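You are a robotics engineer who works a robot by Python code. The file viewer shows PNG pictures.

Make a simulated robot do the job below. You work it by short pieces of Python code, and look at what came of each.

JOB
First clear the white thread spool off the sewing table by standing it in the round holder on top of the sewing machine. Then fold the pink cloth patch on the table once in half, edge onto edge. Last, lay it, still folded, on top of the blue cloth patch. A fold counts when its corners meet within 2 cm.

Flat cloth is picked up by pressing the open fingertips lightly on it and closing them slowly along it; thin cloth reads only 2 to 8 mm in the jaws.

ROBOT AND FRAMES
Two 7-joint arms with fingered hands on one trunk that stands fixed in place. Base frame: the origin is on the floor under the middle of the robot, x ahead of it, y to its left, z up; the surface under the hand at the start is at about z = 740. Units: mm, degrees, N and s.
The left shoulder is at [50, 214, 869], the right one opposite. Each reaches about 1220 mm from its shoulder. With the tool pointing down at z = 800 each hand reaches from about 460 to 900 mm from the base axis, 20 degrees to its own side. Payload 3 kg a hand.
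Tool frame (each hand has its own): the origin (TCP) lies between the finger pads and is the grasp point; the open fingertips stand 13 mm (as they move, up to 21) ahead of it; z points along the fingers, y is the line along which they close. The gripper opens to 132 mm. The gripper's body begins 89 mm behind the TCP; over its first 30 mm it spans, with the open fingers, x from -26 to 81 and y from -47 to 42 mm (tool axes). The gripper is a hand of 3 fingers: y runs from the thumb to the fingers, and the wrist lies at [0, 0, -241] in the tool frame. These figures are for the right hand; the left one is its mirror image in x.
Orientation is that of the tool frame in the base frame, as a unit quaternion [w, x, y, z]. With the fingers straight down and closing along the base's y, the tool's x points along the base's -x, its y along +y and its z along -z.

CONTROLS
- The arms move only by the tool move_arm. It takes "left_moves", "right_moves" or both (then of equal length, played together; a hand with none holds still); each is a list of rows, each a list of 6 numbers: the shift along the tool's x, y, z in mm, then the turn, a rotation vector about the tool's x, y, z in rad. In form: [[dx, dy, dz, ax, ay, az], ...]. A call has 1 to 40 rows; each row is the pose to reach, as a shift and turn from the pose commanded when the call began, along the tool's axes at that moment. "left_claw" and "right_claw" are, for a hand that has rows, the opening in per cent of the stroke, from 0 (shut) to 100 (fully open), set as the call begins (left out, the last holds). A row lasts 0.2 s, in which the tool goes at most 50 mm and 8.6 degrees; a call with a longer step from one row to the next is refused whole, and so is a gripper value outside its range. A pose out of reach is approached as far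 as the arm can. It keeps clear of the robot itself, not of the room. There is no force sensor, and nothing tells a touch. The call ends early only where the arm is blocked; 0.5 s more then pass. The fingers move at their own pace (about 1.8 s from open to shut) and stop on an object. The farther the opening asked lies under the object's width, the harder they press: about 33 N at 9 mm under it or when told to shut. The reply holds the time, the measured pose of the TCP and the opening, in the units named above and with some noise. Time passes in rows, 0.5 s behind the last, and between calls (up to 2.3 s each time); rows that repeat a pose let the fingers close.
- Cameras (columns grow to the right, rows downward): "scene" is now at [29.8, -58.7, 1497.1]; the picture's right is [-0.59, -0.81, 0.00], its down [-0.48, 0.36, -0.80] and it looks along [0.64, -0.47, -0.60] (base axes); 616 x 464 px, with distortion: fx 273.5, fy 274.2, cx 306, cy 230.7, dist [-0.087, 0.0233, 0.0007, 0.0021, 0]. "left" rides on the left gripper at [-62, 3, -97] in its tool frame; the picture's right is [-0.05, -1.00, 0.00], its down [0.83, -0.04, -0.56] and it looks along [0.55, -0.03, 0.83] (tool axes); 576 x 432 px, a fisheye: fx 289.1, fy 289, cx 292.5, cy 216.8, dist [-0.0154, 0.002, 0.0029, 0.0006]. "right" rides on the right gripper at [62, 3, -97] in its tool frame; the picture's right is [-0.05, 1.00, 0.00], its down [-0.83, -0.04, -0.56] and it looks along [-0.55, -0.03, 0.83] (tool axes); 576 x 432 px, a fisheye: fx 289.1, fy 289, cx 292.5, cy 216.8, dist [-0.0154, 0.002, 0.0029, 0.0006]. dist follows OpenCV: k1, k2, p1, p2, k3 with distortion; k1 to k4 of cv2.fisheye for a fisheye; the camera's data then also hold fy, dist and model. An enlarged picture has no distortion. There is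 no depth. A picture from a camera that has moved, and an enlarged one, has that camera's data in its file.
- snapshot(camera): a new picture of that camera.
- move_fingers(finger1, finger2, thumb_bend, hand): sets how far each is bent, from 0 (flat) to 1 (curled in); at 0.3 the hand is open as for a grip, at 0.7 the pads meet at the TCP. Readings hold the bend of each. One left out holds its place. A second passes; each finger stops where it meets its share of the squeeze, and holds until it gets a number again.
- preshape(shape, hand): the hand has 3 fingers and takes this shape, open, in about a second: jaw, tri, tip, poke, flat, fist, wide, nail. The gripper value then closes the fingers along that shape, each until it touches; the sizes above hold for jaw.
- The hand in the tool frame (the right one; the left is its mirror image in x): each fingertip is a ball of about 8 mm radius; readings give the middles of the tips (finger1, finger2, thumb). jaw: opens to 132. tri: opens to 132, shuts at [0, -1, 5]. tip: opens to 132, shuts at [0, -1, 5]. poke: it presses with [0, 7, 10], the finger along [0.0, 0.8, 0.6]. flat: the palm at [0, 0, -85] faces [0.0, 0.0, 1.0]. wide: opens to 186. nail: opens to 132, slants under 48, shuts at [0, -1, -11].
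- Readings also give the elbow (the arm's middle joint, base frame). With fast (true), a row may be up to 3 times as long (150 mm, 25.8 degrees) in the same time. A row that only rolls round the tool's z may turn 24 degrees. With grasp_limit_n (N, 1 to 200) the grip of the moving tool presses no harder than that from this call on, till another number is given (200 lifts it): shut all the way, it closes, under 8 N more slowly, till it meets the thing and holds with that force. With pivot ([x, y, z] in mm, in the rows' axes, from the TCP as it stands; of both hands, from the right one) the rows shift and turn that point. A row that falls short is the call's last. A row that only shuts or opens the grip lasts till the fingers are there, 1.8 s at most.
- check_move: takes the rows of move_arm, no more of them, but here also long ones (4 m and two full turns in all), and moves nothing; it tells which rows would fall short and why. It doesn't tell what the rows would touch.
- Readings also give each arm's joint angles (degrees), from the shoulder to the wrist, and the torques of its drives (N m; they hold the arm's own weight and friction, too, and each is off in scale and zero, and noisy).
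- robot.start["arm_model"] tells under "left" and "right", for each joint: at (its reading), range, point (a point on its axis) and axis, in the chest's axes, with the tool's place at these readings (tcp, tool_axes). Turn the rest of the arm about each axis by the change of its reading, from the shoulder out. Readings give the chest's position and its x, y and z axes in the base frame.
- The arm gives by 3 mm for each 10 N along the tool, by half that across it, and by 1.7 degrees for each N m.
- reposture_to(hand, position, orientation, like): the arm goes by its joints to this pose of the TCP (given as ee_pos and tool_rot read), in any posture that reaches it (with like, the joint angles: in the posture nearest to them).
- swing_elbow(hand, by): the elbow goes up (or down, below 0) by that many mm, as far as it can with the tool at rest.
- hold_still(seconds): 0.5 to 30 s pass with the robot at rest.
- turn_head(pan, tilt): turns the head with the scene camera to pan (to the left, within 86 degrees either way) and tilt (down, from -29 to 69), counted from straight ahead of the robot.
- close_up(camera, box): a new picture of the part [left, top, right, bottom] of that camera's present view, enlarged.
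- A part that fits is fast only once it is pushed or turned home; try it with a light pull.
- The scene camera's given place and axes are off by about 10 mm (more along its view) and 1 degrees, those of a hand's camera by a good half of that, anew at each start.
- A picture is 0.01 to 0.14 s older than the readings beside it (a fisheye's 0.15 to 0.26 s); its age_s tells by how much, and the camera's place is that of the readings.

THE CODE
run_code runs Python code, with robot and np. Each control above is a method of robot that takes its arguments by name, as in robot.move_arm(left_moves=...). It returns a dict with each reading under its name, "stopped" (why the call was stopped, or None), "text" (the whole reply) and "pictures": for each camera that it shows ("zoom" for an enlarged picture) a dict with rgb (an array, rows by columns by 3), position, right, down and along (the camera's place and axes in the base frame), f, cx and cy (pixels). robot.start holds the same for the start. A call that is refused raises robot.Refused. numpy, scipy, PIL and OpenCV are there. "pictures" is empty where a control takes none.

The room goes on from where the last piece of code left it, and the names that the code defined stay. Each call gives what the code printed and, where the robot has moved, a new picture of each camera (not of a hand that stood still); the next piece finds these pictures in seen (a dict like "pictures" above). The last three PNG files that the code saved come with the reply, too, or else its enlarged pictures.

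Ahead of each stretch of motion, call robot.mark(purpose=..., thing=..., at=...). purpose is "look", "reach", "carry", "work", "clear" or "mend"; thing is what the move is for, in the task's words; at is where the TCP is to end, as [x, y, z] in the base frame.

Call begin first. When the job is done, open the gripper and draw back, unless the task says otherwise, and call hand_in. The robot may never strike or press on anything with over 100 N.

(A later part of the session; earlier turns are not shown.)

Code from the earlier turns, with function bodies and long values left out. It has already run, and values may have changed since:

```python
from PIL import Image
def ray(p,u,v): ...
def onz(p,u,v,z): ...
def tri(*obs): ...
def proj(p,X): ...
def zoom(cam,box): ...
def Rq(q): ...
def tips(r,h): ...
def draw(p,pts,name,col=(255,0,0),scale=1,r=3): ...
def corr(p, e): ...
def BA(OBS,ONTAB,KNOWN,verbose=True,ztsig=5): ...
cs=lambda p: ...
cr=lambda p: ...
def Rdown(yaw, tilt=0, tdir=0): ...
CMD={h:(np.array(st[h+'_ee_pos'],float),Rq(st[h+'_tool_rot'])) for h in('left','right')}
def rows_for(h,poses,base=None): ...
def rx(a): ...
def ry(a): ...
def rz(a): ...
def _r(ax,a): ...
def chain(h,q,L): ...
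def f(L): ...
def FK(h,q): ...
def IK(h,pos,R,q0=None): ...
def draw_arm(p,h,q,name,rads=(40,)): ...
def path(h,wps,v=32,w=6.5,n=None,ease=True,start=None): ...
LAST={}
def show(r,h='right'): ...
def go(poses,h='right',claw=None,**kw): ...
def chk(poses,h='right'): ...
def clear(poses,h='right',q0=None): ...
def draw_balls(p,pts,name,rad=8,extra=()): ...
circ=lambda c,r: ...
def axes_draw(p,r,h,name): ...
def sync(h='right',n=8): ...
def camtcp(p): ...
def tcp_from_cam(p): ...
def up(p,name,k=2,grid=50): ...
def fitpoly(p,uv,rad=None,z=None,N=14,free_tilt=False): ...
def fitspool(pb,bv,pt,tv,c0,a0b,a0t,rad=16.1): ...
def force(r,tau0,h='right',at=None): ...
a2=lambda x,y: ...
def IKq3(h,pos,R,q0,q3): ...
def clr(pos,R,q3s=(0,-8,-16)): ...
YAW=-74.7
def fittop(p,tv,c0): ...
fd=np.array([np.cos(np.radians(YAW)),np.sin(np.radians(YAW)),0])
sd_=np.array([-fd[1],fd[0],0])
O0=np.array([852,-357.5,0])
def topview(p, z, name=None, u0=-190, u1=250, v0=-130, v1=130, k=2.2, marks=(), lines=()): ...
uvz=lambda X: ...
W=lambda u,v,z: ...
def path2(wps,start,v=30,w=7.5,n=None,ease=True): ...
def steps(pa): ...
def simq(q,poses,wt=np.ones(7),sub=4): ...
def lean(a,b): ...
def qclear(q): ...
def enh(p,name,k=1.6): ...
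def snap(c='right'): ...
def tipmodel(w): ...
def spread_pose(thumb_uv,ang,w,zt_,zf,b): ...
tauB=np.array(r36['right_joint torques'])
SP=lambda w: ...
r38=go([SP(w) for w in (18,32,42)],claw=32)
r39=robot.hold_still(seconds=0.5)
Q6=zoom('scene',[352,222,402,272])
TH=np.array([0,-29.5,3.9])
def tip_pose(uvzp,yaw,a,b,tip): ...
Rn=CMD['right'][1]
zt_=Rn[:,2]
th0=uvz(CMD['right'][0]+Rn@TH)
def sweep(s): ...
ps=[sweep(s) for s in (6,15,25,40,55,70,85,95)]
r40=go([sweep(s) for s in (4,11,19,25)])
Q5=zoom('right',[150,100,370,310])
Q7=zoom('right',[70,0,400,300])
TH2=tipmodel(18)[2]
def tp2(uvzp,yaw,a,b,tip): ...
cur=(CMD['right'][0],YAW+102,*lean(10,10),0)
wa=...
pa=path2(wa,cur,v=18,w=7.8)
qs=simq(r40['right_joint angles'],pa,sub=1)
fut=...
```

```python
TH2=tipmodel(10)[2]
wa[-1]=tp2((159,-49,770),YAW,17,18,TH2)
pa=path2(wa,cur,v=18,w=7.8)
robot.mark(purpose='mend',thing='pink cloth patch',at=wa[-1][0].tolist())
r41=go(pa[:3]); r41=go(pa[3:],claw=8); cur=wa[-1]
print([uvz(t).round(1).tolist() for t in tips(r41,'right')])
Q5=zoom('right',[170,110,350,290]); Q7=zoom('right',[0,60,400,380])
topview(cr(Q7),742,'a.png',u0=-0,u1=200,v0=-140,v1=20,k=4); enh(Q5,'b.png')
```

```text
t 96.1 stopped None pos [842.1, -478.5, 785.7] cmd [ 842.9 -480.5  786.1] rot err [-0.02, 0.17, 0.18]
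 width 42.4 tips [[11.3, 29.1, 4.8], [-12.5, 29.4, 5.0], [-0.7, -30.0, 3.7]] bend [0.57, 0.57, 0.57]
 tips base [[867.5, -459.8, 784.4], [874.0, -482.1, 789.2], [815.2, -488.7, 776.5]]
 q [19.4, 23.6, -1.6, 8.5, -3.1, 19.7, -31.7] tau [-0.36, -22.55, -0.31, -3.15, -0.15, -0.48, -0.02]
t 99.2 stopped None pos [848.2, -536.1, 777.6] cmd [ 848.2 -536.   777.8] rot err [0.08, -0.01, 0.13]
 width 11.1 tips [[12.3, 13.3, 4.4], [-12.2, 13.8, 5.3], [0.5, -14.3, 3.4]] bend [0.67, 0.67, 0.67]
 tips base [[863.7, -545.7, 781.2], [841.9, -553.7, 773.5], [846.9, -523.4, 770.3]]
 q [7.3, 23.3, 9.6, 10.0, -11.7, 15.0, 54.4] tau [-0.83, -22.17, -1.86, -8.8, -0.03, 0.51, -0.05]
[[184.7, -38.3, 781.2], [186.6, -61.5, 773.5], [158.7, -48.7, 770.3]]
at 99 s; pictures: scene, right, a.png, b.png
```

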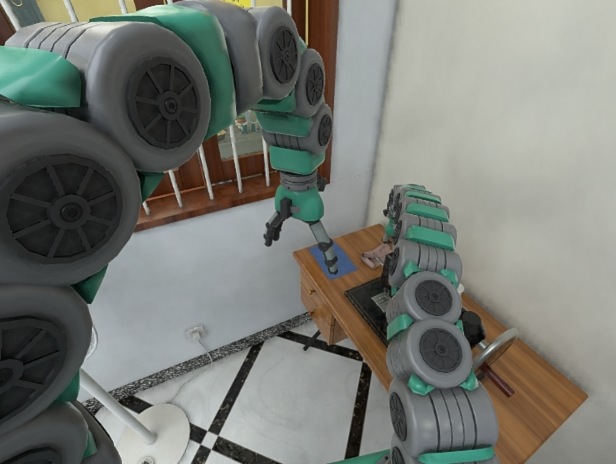

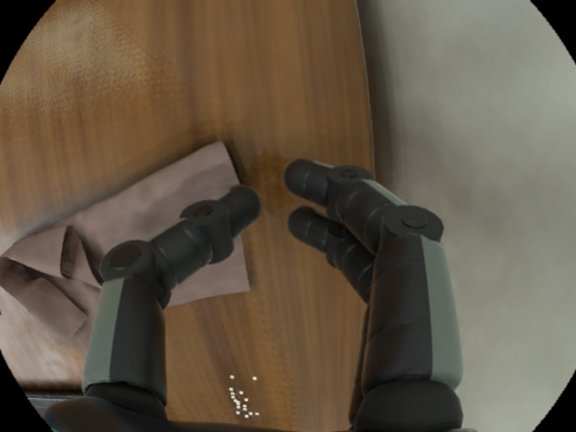

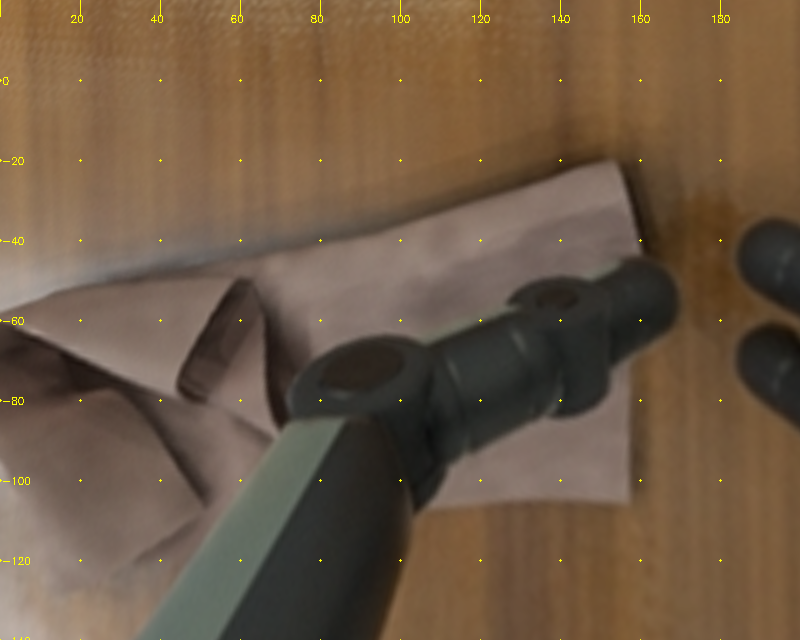

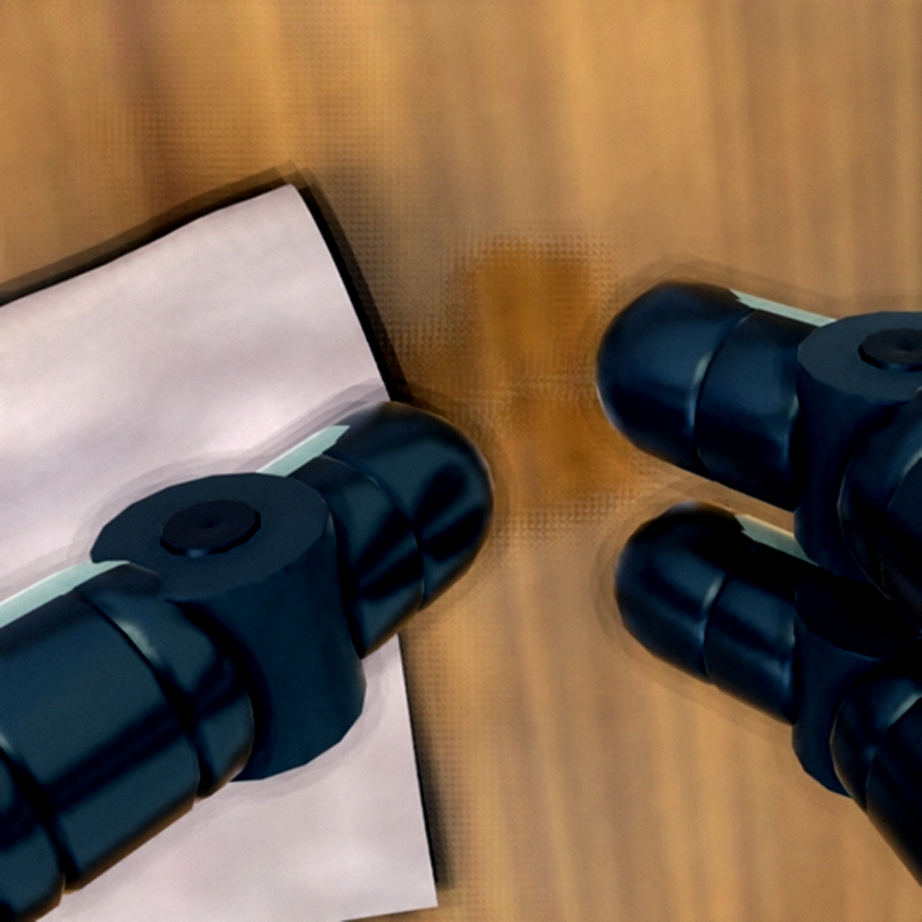

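```python
import os,glob
fs=sorted(glob.glob('*.png')); print(fs[-22:])
im=Image.open([f for f in fs if f.endswith('right.png')][-2]); print(im.info.keys(), str(im.info)[:700])
```

```text
['a.png', 'b.png', 'c.png']
Traceback (most recent call last):
  File "code88", line 4, in <module>
    im=Image.open([f for f in fs if f.endswith('right.png')][-2]); print(im.info.keys(), str(im.info)[:700])
                  ~~~~~~~~~~~~~~~~~~~~~~~~~~~~~~~~~~~~~~~~~~^^^^
IndexError: list index out of range
at 99 s; pictures: none, as the robot has not moved
```

```python
robot.mark(purpose='mend',thing='pink cloth patch',at=tip_pose((171,-39,748.5),YAW,18,18,TH2)[0].tolist())
r42=go([tip_pose((159.8,-50,z),YAW,17,18,TH2) for z in (766,759,755)]); tauC=np.array(r42['right_joint torques'])
r43=go([tip_pose((159.8,-50,z),YAW,17,18,TH2) for z in (751,748.5)])
print('force',force(r43,tauC,at=[0,-14,12])[0],[uvz(t).round(1).tolist() for t in tips(r43,'right')])
Q5=zoom('right',[170,110,350,290]); enh(Q5,'b.png')
```

```text
t 100.1 stopped None pos [847.8, -536.1, 762.6] cmd [ 847.4 -537.   762.8] rot err [0.0, -0.25, 0.14]
 width 11.1 tips [[12.3, 13.3, 4.4], [-12.2, 13.8, 5.3], [0.5, -14.3, 3.4]] bend [0.67, 0.67, 0.67]
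 tips base [[863.3, -545.7, 766.3], [841.5, -553.7, 758.5], [846.5, -523.4, 755.3]]
 q [7.3, 23.6, 9.7, 10.0, -11.5, 14.5, 54.2] tau [-0.52, -22.75, -1.64, -3.08, -0.04, -0.48, -0.04]
t 100.7 stopped None pos [847.8, -537.3, 758.5] cmd [ 847.4 -537.   756.3] rot err [0.0, -0.25, 0.14]
 width 11.1 tips [[12.3, 13.3, 4.4], [-12.2, 13.8, 5.3], [0.5, -14.3, 3.4]] bend [0.67, 0.67, 0.67]
 tips base [[863.3, -546.9, 762.2], [841.5, -554.9, 754.4], [846.5, -524.6, 751.2]]
 q [7.3, 23.8, 9.7, 10.0, -11.3, 14.4, 54.0] tau [0.25, -17.95, -0.6, -1.86, -0.18, 0.11, -0.01]
force [0.  1.  1.7] [[185.7, -39.1, 762.2], [187.7, -62.2, 754.4], [159.7, -49.4, 751.2]]
at 101 s; pictures: scene, right, b.png
```

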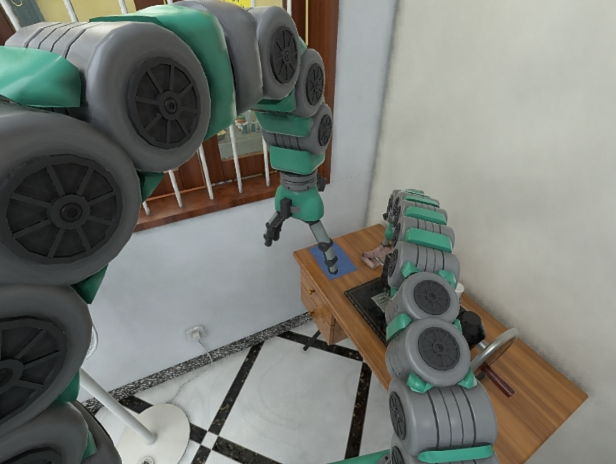

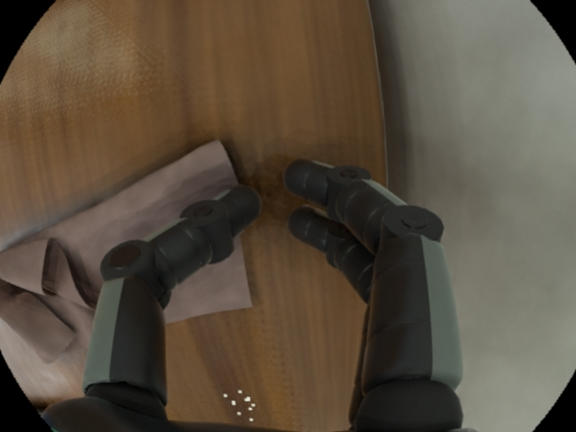

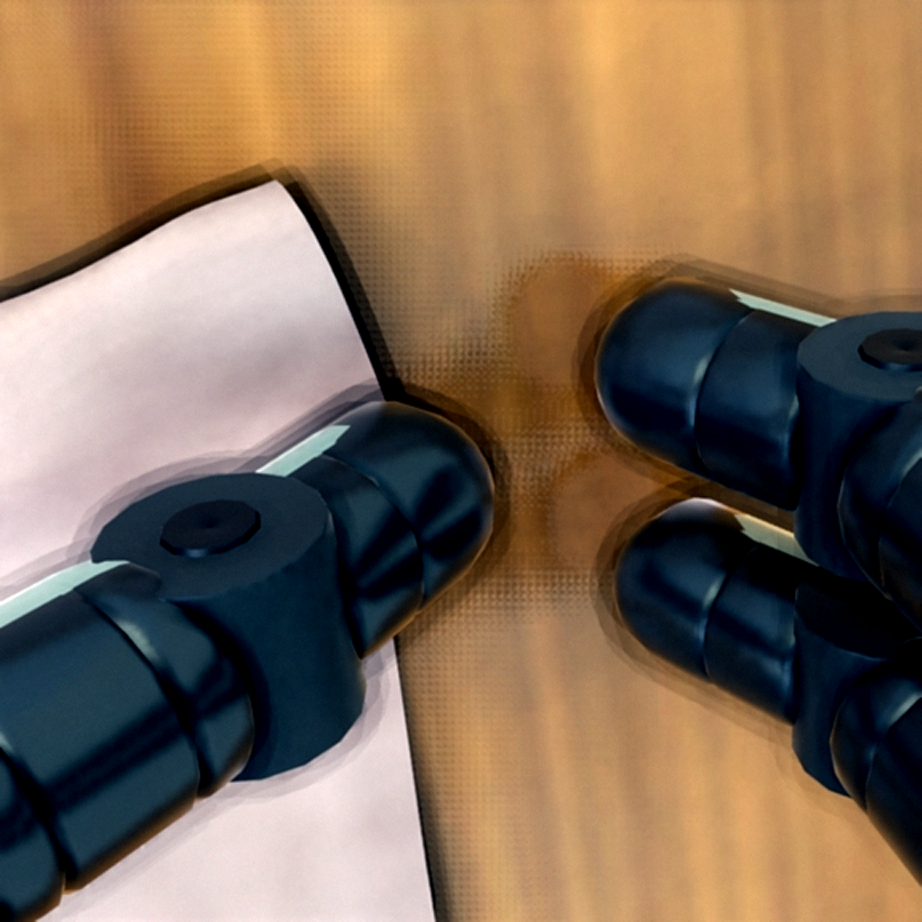

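```python
r44=go([tip_pose(x,YAW,a,18,TH2) for x,a in [((161.8,-48,748.2),17.2),((165.5,-44,748.2),17.7),((169,-39.5,748.2),18.3)]])
print('force',force(r44,tauC,at=[0,-14,12])[0],[uvz(t).round(1).tolist() for t in tips(r44,'right')])
Q5=zoom('right',[150,110,330,310]); Q7=zoom('right',[0,60,400,380])
topview(cr(Q7),742,'a.png',u0=-0,u1=200,v0=-140,v1=20,k=4); enh(Q5,'b.png')
```

```text
t 101.8 stopped None pos [859.1, -541.5, 758.1] cmd [ 859.9 -543.1  756. ] rot err [0.37, 0.24, -0.06]
 width 10.7 tips [[12.3, 13.3, 4.4], [-12.2, 13.8, 5.3], [-0.1, -12.9, 4.7]] bend [0.67, 0.67, 0.67]
 tips base [[874.6, -551.2, 761.8], [852.9, -559.1, 753.7], [858.1, -530.5, 750.0]]
 q [7.6, 24.6, 9.6, 8.8, -8.6, 15.0, 52.3] tau [-0.99, -15.78, -1.94, 1.3, 0.17, 0.06, -0.07]
force [-1.3 -0.1  3.3] [[192.8, -29.3, 761.8], [194.7, -52.4, 753.7], [168.5, -39.7, 750.0]]
at 102 s; pictures: scene, right, a.png, b.png
```

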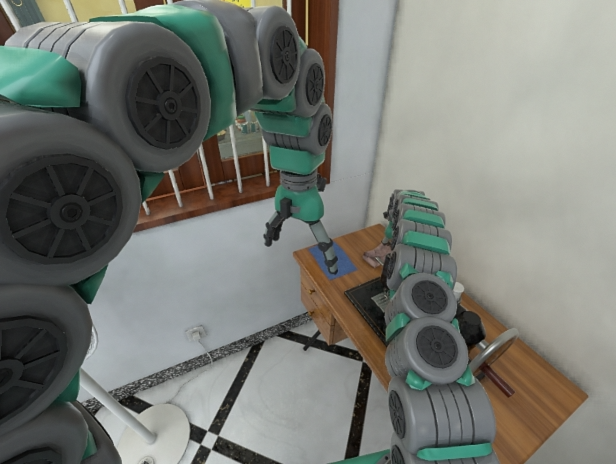

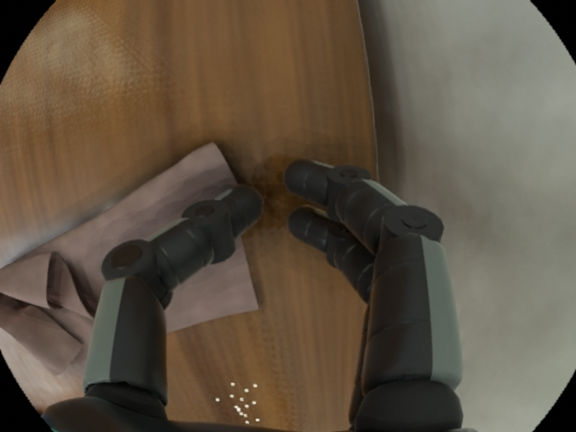

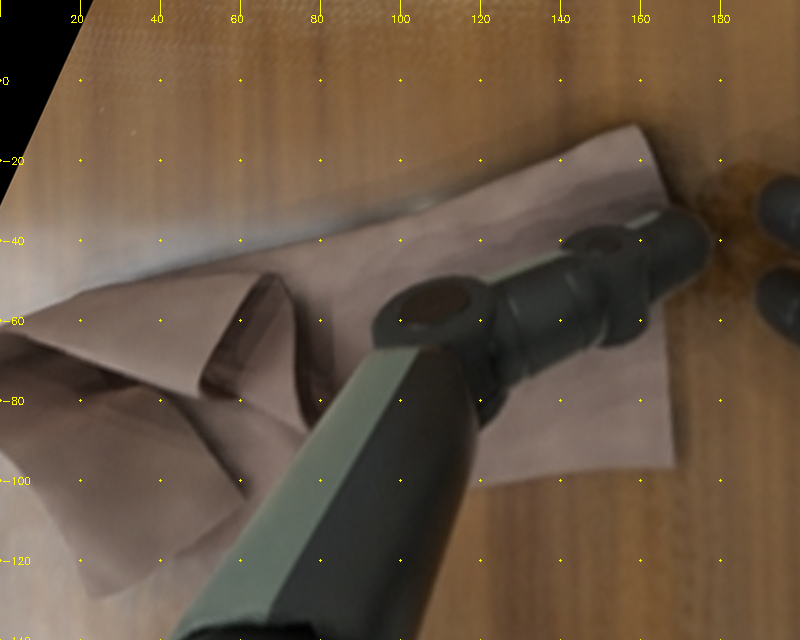

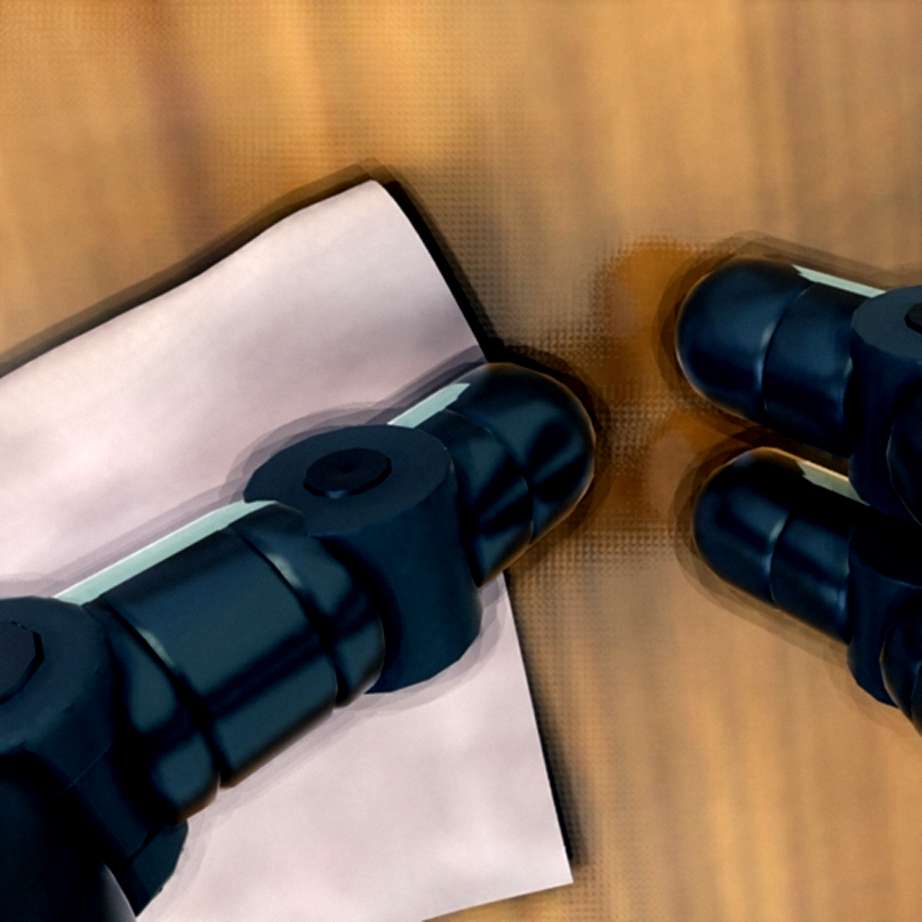

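```python
cur=tp2((169,-39.5,748.2),YAW,18.3,18,TH2)
wa=[(cur[0]+[0,0,25],YAW+4,*lean(17,18),0),(W(160,-60,812),YAW+50,*lean(10,17),0),(W(152,-78,808),YAW+97,*lean(5,16),0)]
pa=path2(wa,cur,v=18,w=7.8); print(len(pa),steps(pa)); qs=simq(r44['right_joint angles'],pa,sub=1); print(qclear(qs[len(qs)//2]),qclear(qs[-1]),sep='\n')
robot.mark(purpose='mend',thing='pink cloth patch',at=wa[-1][0].tolist())
go(pa[:3]); r45=go(pa[3:],claw=16); cur=wa[-1]
Q7=zoom('right',[150,0,420,250]); Q6=zoom('scene',[352,232,402,274])
topview(cr(Q7),742,'a.png',u0=-0,u1=210,v0=-140,v1=20,k=4); enh(Q7,'b.png'); enh(Q6,'c.png')
```

```text
16 (np.float64(14.137586019136279), np.float64(7.443377210388906))
q [17.2, 23.3, 0.9, 8.0, -10.4, 20.2, 7.2] mach 173 spool 187 wall 131 left 180
q [23.8, 23.6, -4.2, 7.3, -9.1, 22.5, -35.3] mach 172 spool 176 wall 136 left 196
t 102.8 stopped None pos [857.3, -541.1, 789.4] cmd [ 858.6 -542.1  789.6] rot err [-0.06, -0.12, 0.01]
 width 10.9 tips [[12.3, 13.3, 4.4], [-12.2, 13.8, 5.3], [-0.1, -15.5, 4.3]] bend [0.67, 0.67, 0.67]
 tips base [[874.2, -548.3, 792.7], [853.3, -559.6, 786.6], [853.3, -528.6, 780.1]]
 q [9.4, 24.1, 7.7, 8.2, -10.1, 17.0, 45.3] tau [-0.34, -23.52, -1.43, -4.22, -0.14, -0.71, 0.08]
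t 105.6 stopped None pos [816.3, -526.9, 810.7] cmd [ 816.9 -524.7  808. ] rot err [-0.16, -0.08, -0.13]
 width 20.5 tips [[11.6, 17.8, 4.8], [-11.4, 17.6, 5.3], [0.0, -19.9, 3.5]] bend [0.64, 0.64, 0.64]
 tips base [[829.3, -510.9, 803.7], [837.4, -531.6, 809.8], [798.5, -535.4, 806.3]]
 q [23.2, 23.6, -3.7, 7.4, -9.4, 22.3, -35.4] tau [0.06, -21.33, 0.86, -3.92, -0.49, 0.05, 0.01]
at 106 s; pictures: scene, right, a.png, b.png, c.png
```

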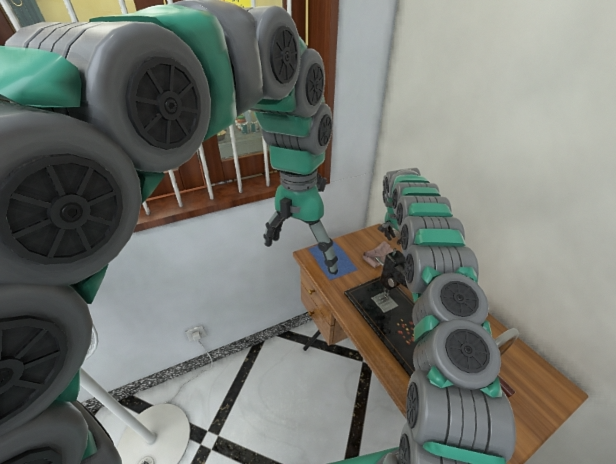

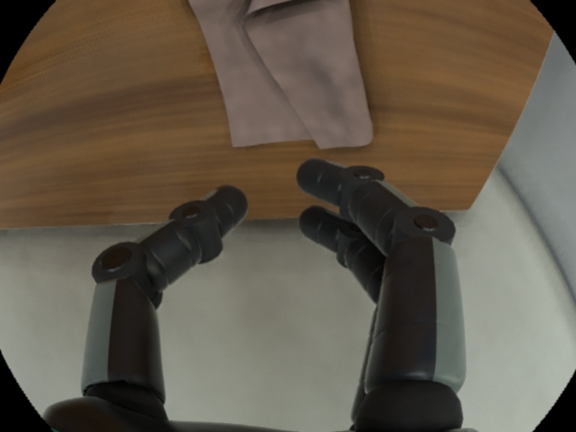

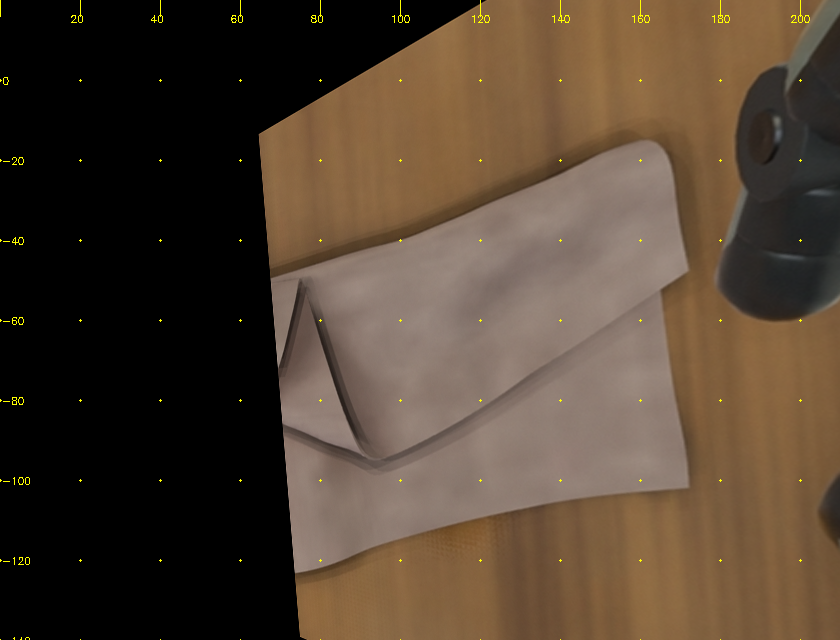

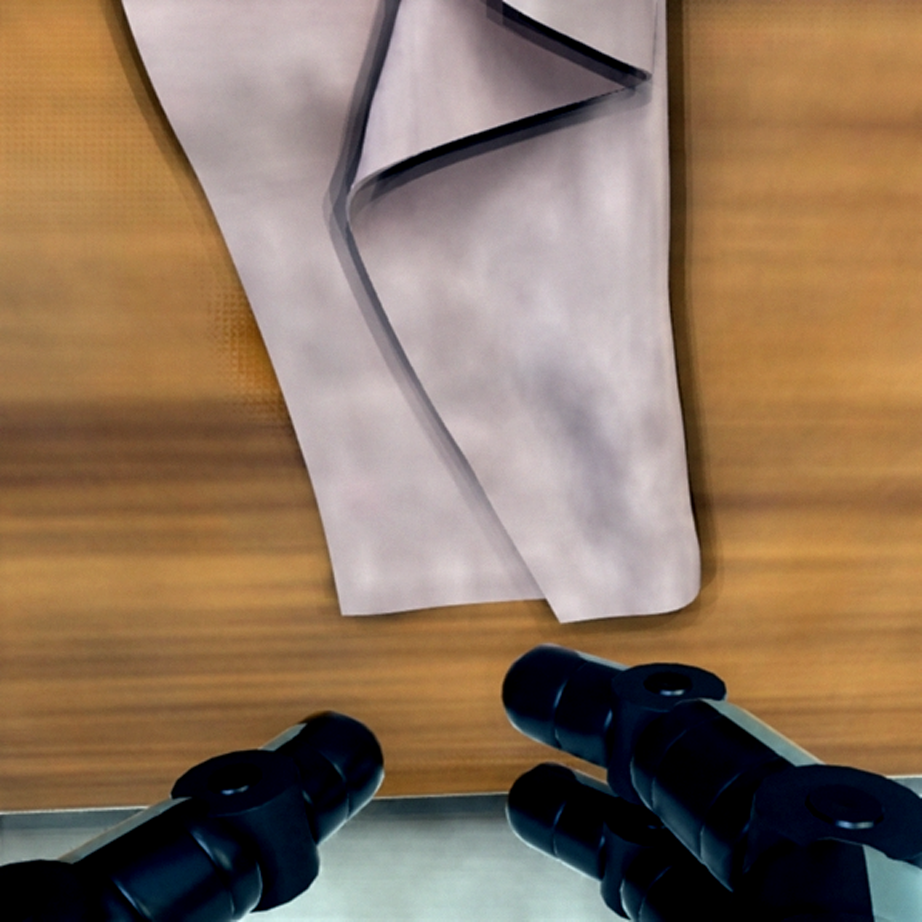

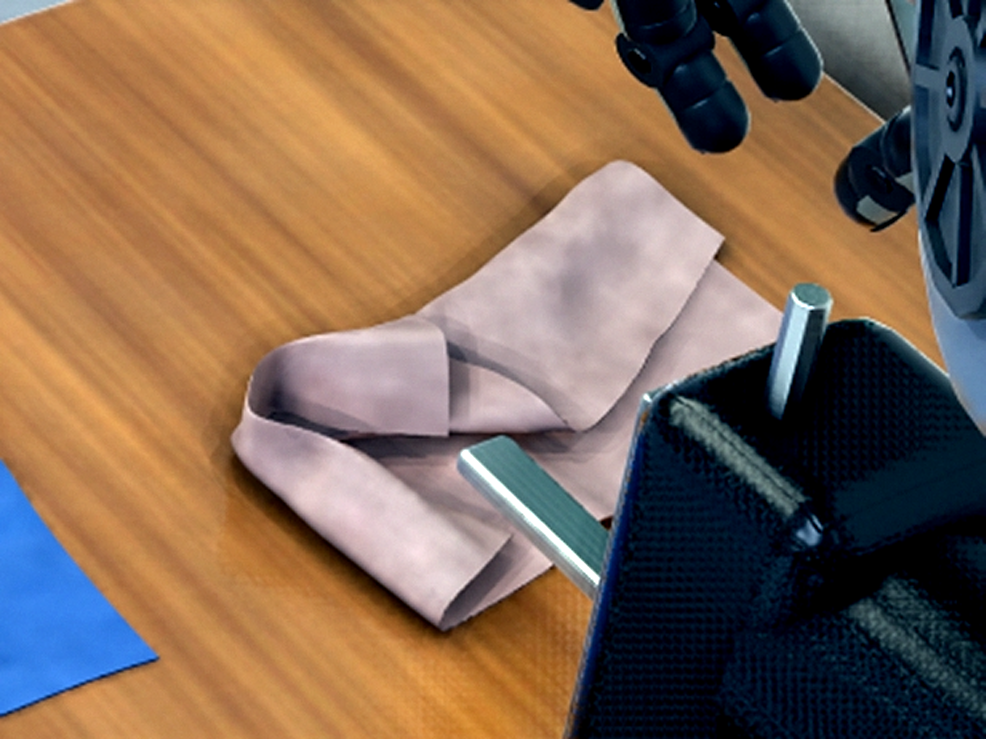

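```python
c7=cr(Q7); k=1.6
pix=dict(p2=(342,615),p3=(561,623),cross=(547,599),e1=(450,440),e2=(395,345),in1=(300,455))
for z in (739,741,743):
    print(z,{n:uvz(onz(c7,(u+.5)/k-.5,(v+.5)/k-.5,z))[:2].round(1).tolist() for n,(u,v) in pix.items()})
print(uvz(c7['position']))
def pinch_pose(thumb_uv,ang,w,z,b,dz=0): return spread_pose(thumb_uv,ang,w,z,z+dz,b)
pp=pinch_pose((165,-99),95,17,747.8,15)
print([uvz(pp[0]+pp[1]@t).round(1).tolist() for t in tipmodel(17)],qclear(simq(r45['right_joint angles'],[pp],sub=6)[-1]))
```

```text
739 {'p2': [174.4, -102.1], 'p3': [174.4, -46.6], 'cross': [167.3, -51.2], 'e1': [130.1, -76.8], 'e2': [113.4, -87.6], 'in1': [134.9, -107.5]}
741 {'p2': [172.9, -101.8], 'p3': [172.9, -47.0], 'cross': [165.9, -51.7], 'e1': [129.2, -76.9], 'e2': [112.8, -87.5], 'in1': [134.0, -107.2]}
743 {'p2': [171.4, -101.5], 'p3': [171.4, -47.5], 'cross': [164.5, -52.1], 'e1': [128.3, -76.9], 'e2': [112.1, -87.5], 'in1': [133.0, -106.8]}
[ 65.3 -81.5 886.7]
[[149.7, -66.3, 747.8], [172.6, -64.4, 754.6], [165.0, -99.0, 747.8]] q [23.6, 23.9, -2.2, 9.5, -5.8, 18.1, -37.8] mach 144 spool 164 wall 121 left 202
at 106 s; pictures: none, as the robot has not moved
```

```python
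pp=pinch_pose((164,-98.5),92,18,747.8,15)
robot.mark(purpose='mend',thing='pink cloth patch',at=pp[0].tolist())
r46=go(path('right',[(pp[0]+[0,0,8],pp[1])],v=18),claw=13); tauD=np.array(r46['right_joint torques'])
def topmarks(r,p,z,name,**kw):
    return topview(cr(p),z,name,marks=list(tips(r,'right')),**kw)
print([uvz(t).round(1).tolist() for t in tips(r46,'right')])
Q7=zoom('right',[170,90,400,290])
topmarks(r46,Q7,741,'a.png',u0=100,u1=210,v0=-130,v1=-10,k=6); draw_balls(cr(Q7),tips(r46,'right'),'b.png',rad=7.5)
```

```text
t 107.0 stopped None pos [817.3, -535.5, 762.1] cmd [ 816.3 -535.   762. ] rot err [-0.05, 0.05, -0.19]
 width 16.6 tips [[11.8, 16.1, 4.5], [-12.4, 17.2, 4.9], [-0.4, -16.4, 4.0]] bend [0.65, 0.65, 0.65]
 tips base [[829.9, -520.3, 756.9], [837.9, -542.3, 762.9], [802.9, -542.0, 756.2]]
 q [23.0, 24.1, -2.1, 8.9, -7.2, 19.0, -33.9] tau [-0.54, -24.13, -0.06, -4.12, -0.22, -0.22, -0.06]
[[151.2, -64.2, 756.9], [174.6, -62.3, 762.9], [165.0, -96.1, 756.2]]
at 107 s; pictures: scene, right, a.png, b.png
```

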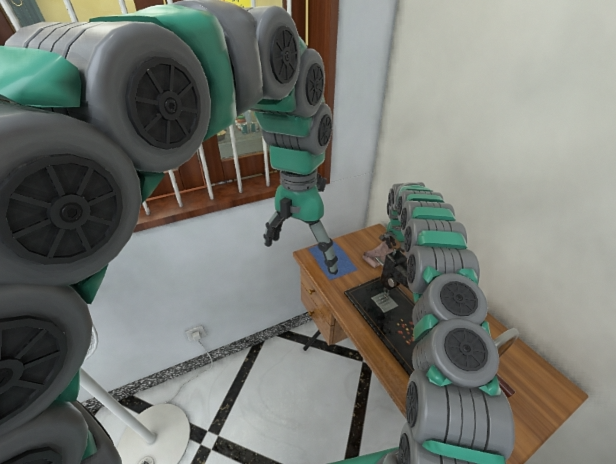

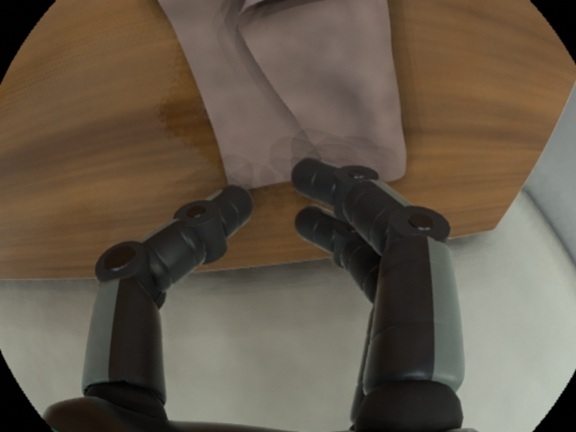

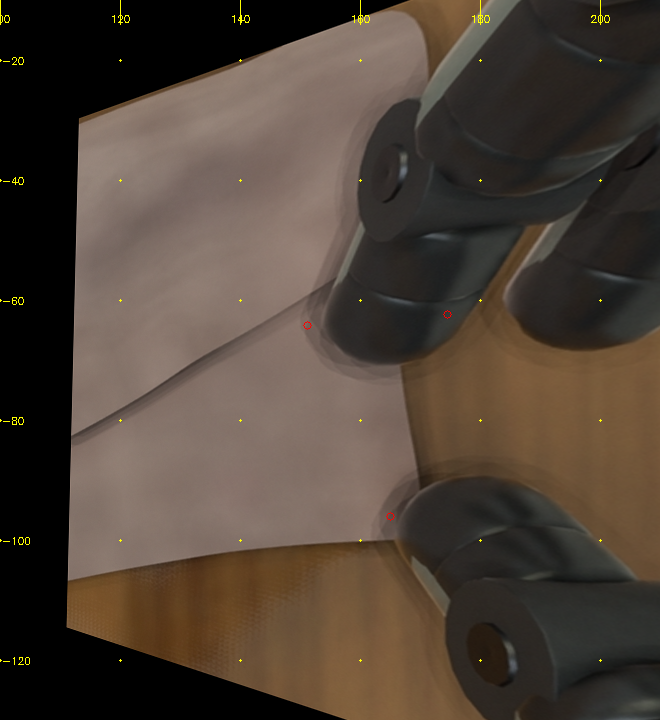

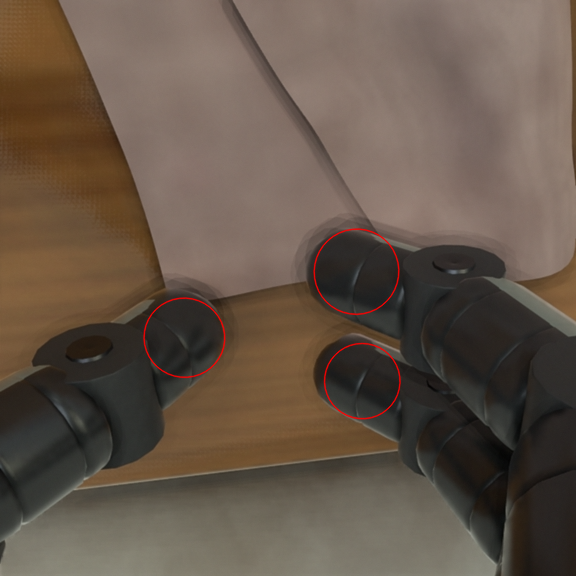

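```python
pp=pinch_pose((165,-101),92,17,747.6,15)
r47=go([(pp[0]+[0,0,dz],pp[1]) for dz in (5,2,0)])
print('force',force(r47,tauD,at=[0,0,12])[0],[uvz(t).round(1).tolist() for t in tips(r47,'right')])
Q7=zoom('right',[170,90,400,290])
topmarks(r47,Q7,741,'a.png',u0=100,u1=210,v0=-130,v1=-10,k=6)
```

```text
t 107.9 stopped None pos [814.3, -537.3, 757.3] cmd [ 813.6 -536.7  753.8] rot err [-0.28, 0.24, -0.26]
 width 16.9 tips [[11.8, 16.1, 4.5], [-12.4, 17.2, 4.9], [0.0, -15.3, 3.2]] bend [0.65, 0.65, 0.65]
 tips base [[827.0, -522.1, 752.1], [834.9, -544.1, 758.2], [800.7, -543.0, 752.2]]
 q [23.1, 24.0, -2.1, 9.2, -7.4, 18.6, -33.8] tau [-1.34, -7.93, -0.85, 5.84, 0.24, 1.05, 0.04]
force [-1.4 -0.3  7.2] [[152.2, -67.6, 752.1], [175.5, -65.7, 758.2], [165.3, -98.5, 752.2]]
at 108 s; pictures: scene, right, a.png
```

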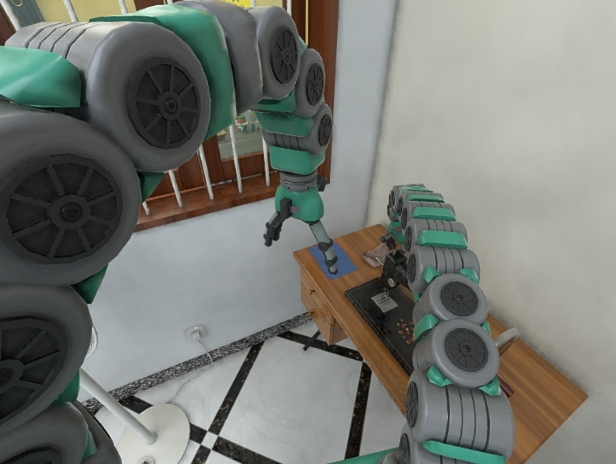

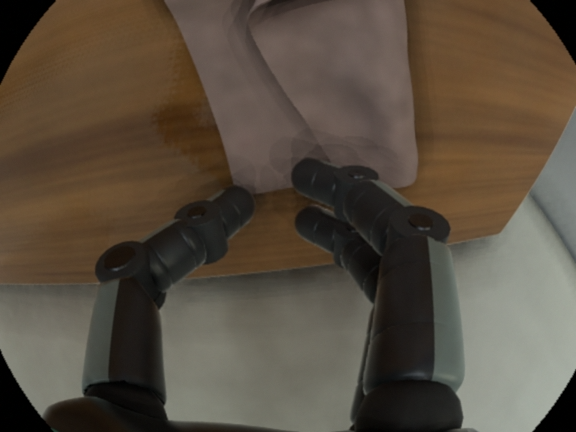

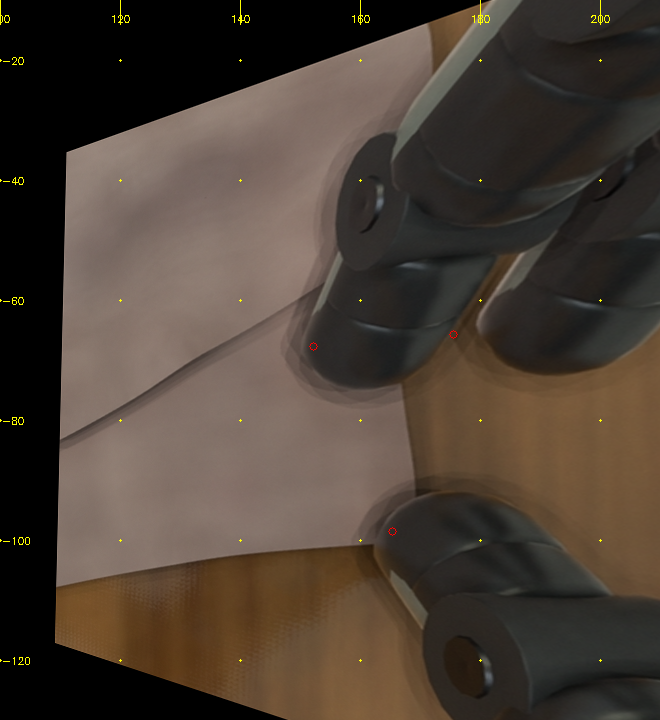

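```python
p0,R0p=CMD['right']
r48=go([(p0+[0,0,dz],R0p@rx(a)) for dz,a in ((0.2,-0.5),(0.4,-1.5),(0.7,-2.7),(1.0,-3.8),(1.3,-4.5))],claw=0,grasp_limit_n=25)
print('force',force(r48,tauD,at=[0,0,12])[0],[uvz(t).round(1).tolist() for t in tips(r48,'right')])
Q7=zoom('right',[170,90,400,290])
```

```text
t 109.4 stopped None pos [815.8, -535.0, 757.9] cmd [ 813.6 -536.7  755.1] rot err [0.02, -0.31, 0.21]
 width 0.2 tips [[12.1, 2.7, 5.2], [-12.4, 2.9, 4.7], [-0.8, -2.1, 3.3]] bend [0.72, 0.72, 0.7]
 tips base [[816.3, -523.8, 750.5], [823.4, -546.2, 757.3], [815.1, -537.0, 754.5]]
 q [23.1, 22.9, -1.2, 11.4, -3.6, 15.4, -37.9] tau [0.71, -9.11, 0.5, 5.1, -0.44, 3.58, 0.17]
force [2.1 0.4 5. ] [[151.0, -78.3, 750.5], [174.5, -77.4, 757.3], [163.4, -83.0, 754.5]]
at 110 s; pictures: scene, right, 237_zoom.png
```

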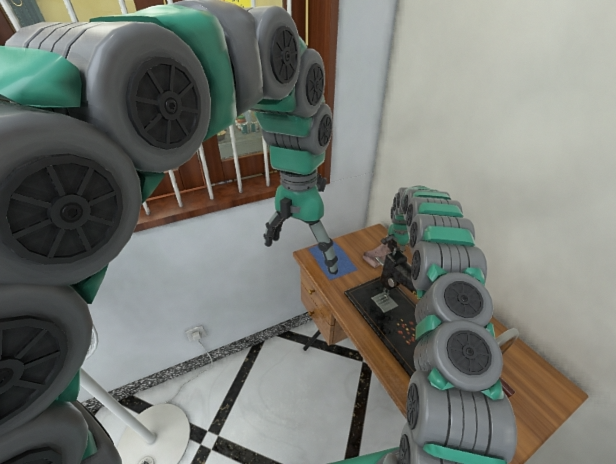

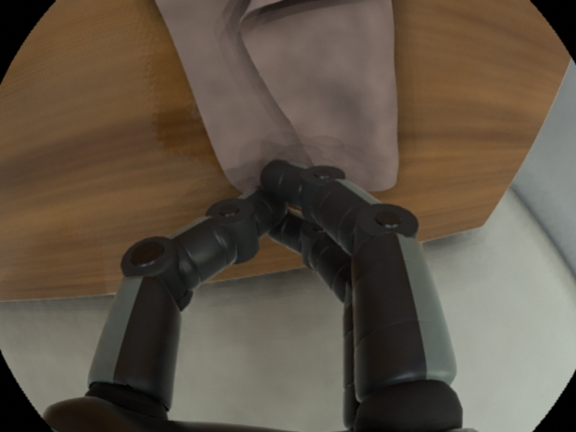

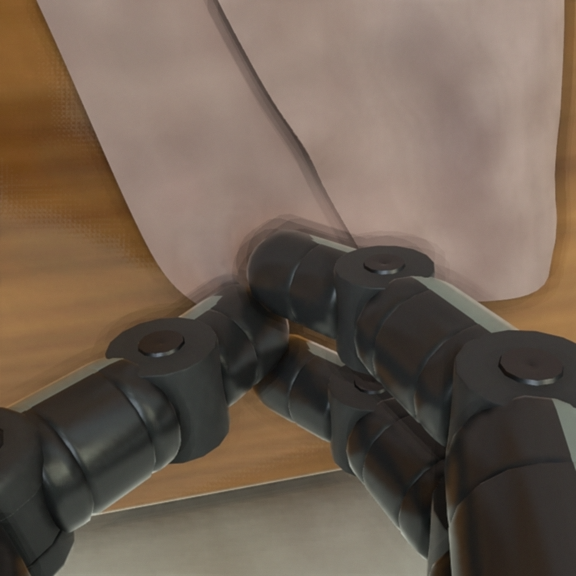

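```python
Rn=CMD['right'][1]; zt_=Rn[:,2]; a0,b0=np.degrees(np.arcsin(zt_@sd_)),np.degrees(np.arcsin(zt_@fd)); print(a0,b0,uvz(CMD['right'][0]))
cur=(CMD['right'][0],YAW+93,*lean(a0,b0),0)
wa=[(CMD['right'][0]+W(-3,3,12)-O0,YAW+93,*lean(a0,b0),0),(W(150,-70,787),YAW+93,*lean(a0,b0),0)]
pa=path2(wa,cur,v=10,w=5); print(steps(pa))
robot.mark(purpose='mend',thing='pink cloth patch',at=wa[-1][0].tolist())
r49=go(pa); cur=wa[-1]
Q7=zoom('right',[150,30,420,290])
```

```text
13.29233961356053 14.154054311787757 [162.8 -84.3 755.1]
(np.float64(8.629245723459496), np.float64(0.7148434369022726))
t 111.3 stopped None pos [824.4, -519.5, 786.4] cmd [ 824.1 -520.7  787. ] rot err [0.29, 0.1, -0.19]
 width 0.2 tips [[12.1, 1.9, 4.8], [-12.4, 2.9, 4.7], [0.2, -2.2, 2.3]] bend [0.72, 0.72, 0.7]
 tips base [[824.2, -508.5, 779.3], [831.8, -530.9, 785.7], [823.0, -520.4, 783.7]]
 q [22.2, 22.5, -1.5, 10.6, -3.5, 17.2, -35.7] tau [-0.44, -22.56, 0.01, -3.58, -0.19, -0.14, -0.03]
at 112 s; pictures: scene, right, 240_zoom.png
```

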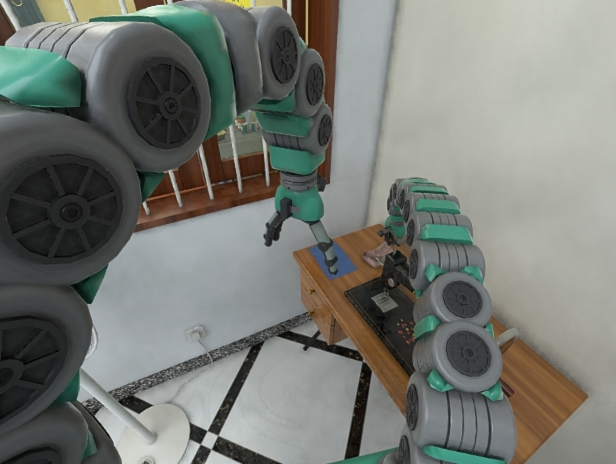

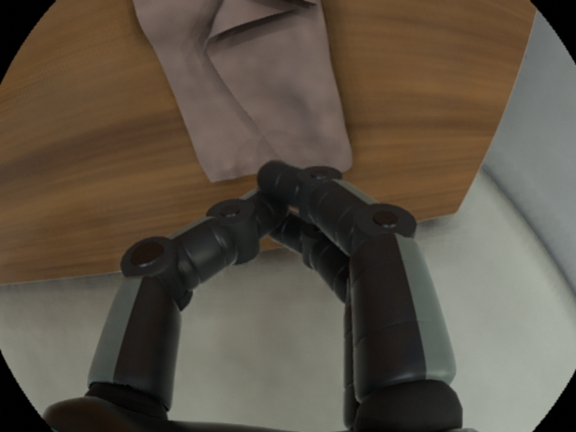

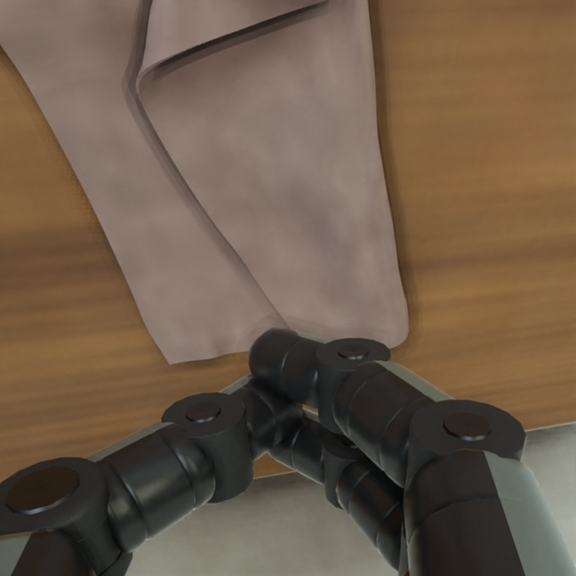

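```python
c7=cr(Q7)
for n,uv in dict(p2=(169,364),in1=(100,215),e1=(225,243),e2=(280,318),fe=(245,353)).items(): print(n,uvz(onz(c7,*uv,741)).round(1))
ANG=184
def pinch2(thumb_uv,ang,w,z,b): return spread_pose(thumb_uv,ang,w,z,z,b)
pp=pinch2((161,-93),ANG,25,747.8,7)
zt_=pp[1][:,2]; a0,b0=np.degrees(np.arcsin(zt_@sd_)),np.degrees(np.arcsin(zt_@fd)); print(a0,b0,[uvz(pp[0]+pp[1]@t).round(1).tolist() for t in tipmodel(25)])
wa=[(W(146,-82,792),YAW+140,*lean(10,6),0),(pp[0]+[0,0,16],YAW+ANG,*lean(a0,b0),0)]
pa=path2(wa,cur,v=14,w=7.8); qs=simq(r49['right_joint angles'],pa+[pp],sub=2); print(steps(pa),qclear(qs[-2]),qclear(qs[-1]),sep='\n')
for q3 in (0,-5): print(qclear(IKq3('right',*pp,qs[-1],q3)[0]))
```

```text
p2 [170.5 -98.2 741. ]
in1 [ 120.3 -106.   741. ]
e1 [130.1 -75.7 741. ]
e2 [156.8 -60.6 741. ]
fe [169.5 -72.8 741. ]
6.659197803369813 -4.803304730383887 [[119.9, -108.0, 747.8], [118.3, -84.3, 751.3], [161.0, -93.0, 747.8]]
(np.float64(5.800896957319345), np.float64(7.461138453761909))
q [37.5, 28.8, -8.1, -0.3, 8.9, 30.7, -130.0] mach 117 spool 69 wall 79 left 266
q [37.7, 29.1, -8.3, -0.1, 8.6, 30.1, -130.4] mach 111 spool 63 wall 79 left 268
q [25.6, 28.1, -0.0, 1.6, 8.0, 29.1, -135.3] mach 129 spool 95 wall 79 left 226
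q [32.9, 28.4, -5.0, 1.0, 8.7, 29.4, -132.5] mach 123 spool 79 wall 79 left 251
at 112 s; pictures: none, as the robot has not moved
```

```python
ANG=16
pp=pinch2((121,-94),ANG,26,747.8,-10)
zt_=pp[1][:,2]; a0,b0=np.degrees(np.arcsin(zt_@sd_)),np.degrees(np.arcsin(zt_@fd)); print(a0,b0,[uvz(pp[0]+pp[1]@t).round(1).tolist() for t in tipmodel(26)])
wa=[(W(146,-80,788),YAW+55,*lean(12,8),0),(pp[0]+[0,0,12],YAW+ANG,*lean(a0,b0),0)]
pa=path2(wa,cur,v=14,w=7.8); qs=simq(r49['right_joint angles'],pa+[pp],sub=2); print(steps(pa),qclear(qs[len(qs)//2]),qclear(qs[-2]),qclear(qs[-1]),sep='\n')
```

```text
10.780655910855508 1.3805527511974467 [[159.2, -71.0, 751.4], [165.7, -93.9, 747.8], [121.0, -94.0, 747.8]]
(np.float64(5.653815077270438), np.float64(6.965692889369792))
q [16.2, 23.5, 4.7, 8.3, -0.3, 21.0, 5.0] mach 171 spool 173 wall 113 left 186
q [11.9, 25.1, 8.7, 6.2, 2.3, 23.6, 29.0] mach 153 spool 152 wall 101 left 176
q [11.8, 25.4, 8.8, 6.2, 2.6, 23.2, 29.1] mach 145 spool 148 wall 101 left 176
at 112 s; pictures: none, as the robot has not moved
```

```python
robot.mark(purpose='mend',thing='pink cloth patch',at=pp[0].tolist())
r50=go(pa,claw=20); tauD=np.array(r50['right_joint torques']); cur=wa[-1]
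print([uvz(t).round(1).tolist() for t in tips(r50,'right')])
Q7=zoom('right',[130,80,400,330])
topmarks(r50,Q7,741,'a.png',u0=80,u1=210,v0=-135,v1=-10,k=6)
```

```text
t 114.7 stopped None pos [803.5, -519.2, 765.6] cmd [ 803.7 -518.   765.2] rot err [-0.02, -0.03, -0.19]
 width 25.7 tips [[12.8, 20.5, 5.3], [-11.8, 21.3, 5.1], [0.3, -21.3, 3.2]] bend [0.62, 0.62, 0.62]
 tips base [[825.7, -530.0, 764.2], [805.4, -543.4, 760.1], [793.5, -500.7, 760.9]]
 q [14.5, 24.9, 6.9, 6.6, 2.9, 23.2, 29.9] tau [-0.47, -23.02, -0.86, -4.12, 0.11, -0.03, 0.02]
[[159.5, -70.9, 764.2], [167.0, -94.0, 760.1], [122.7, -94.2, 760.9]]
at 115 s; pictures: scene, right, a.png
```

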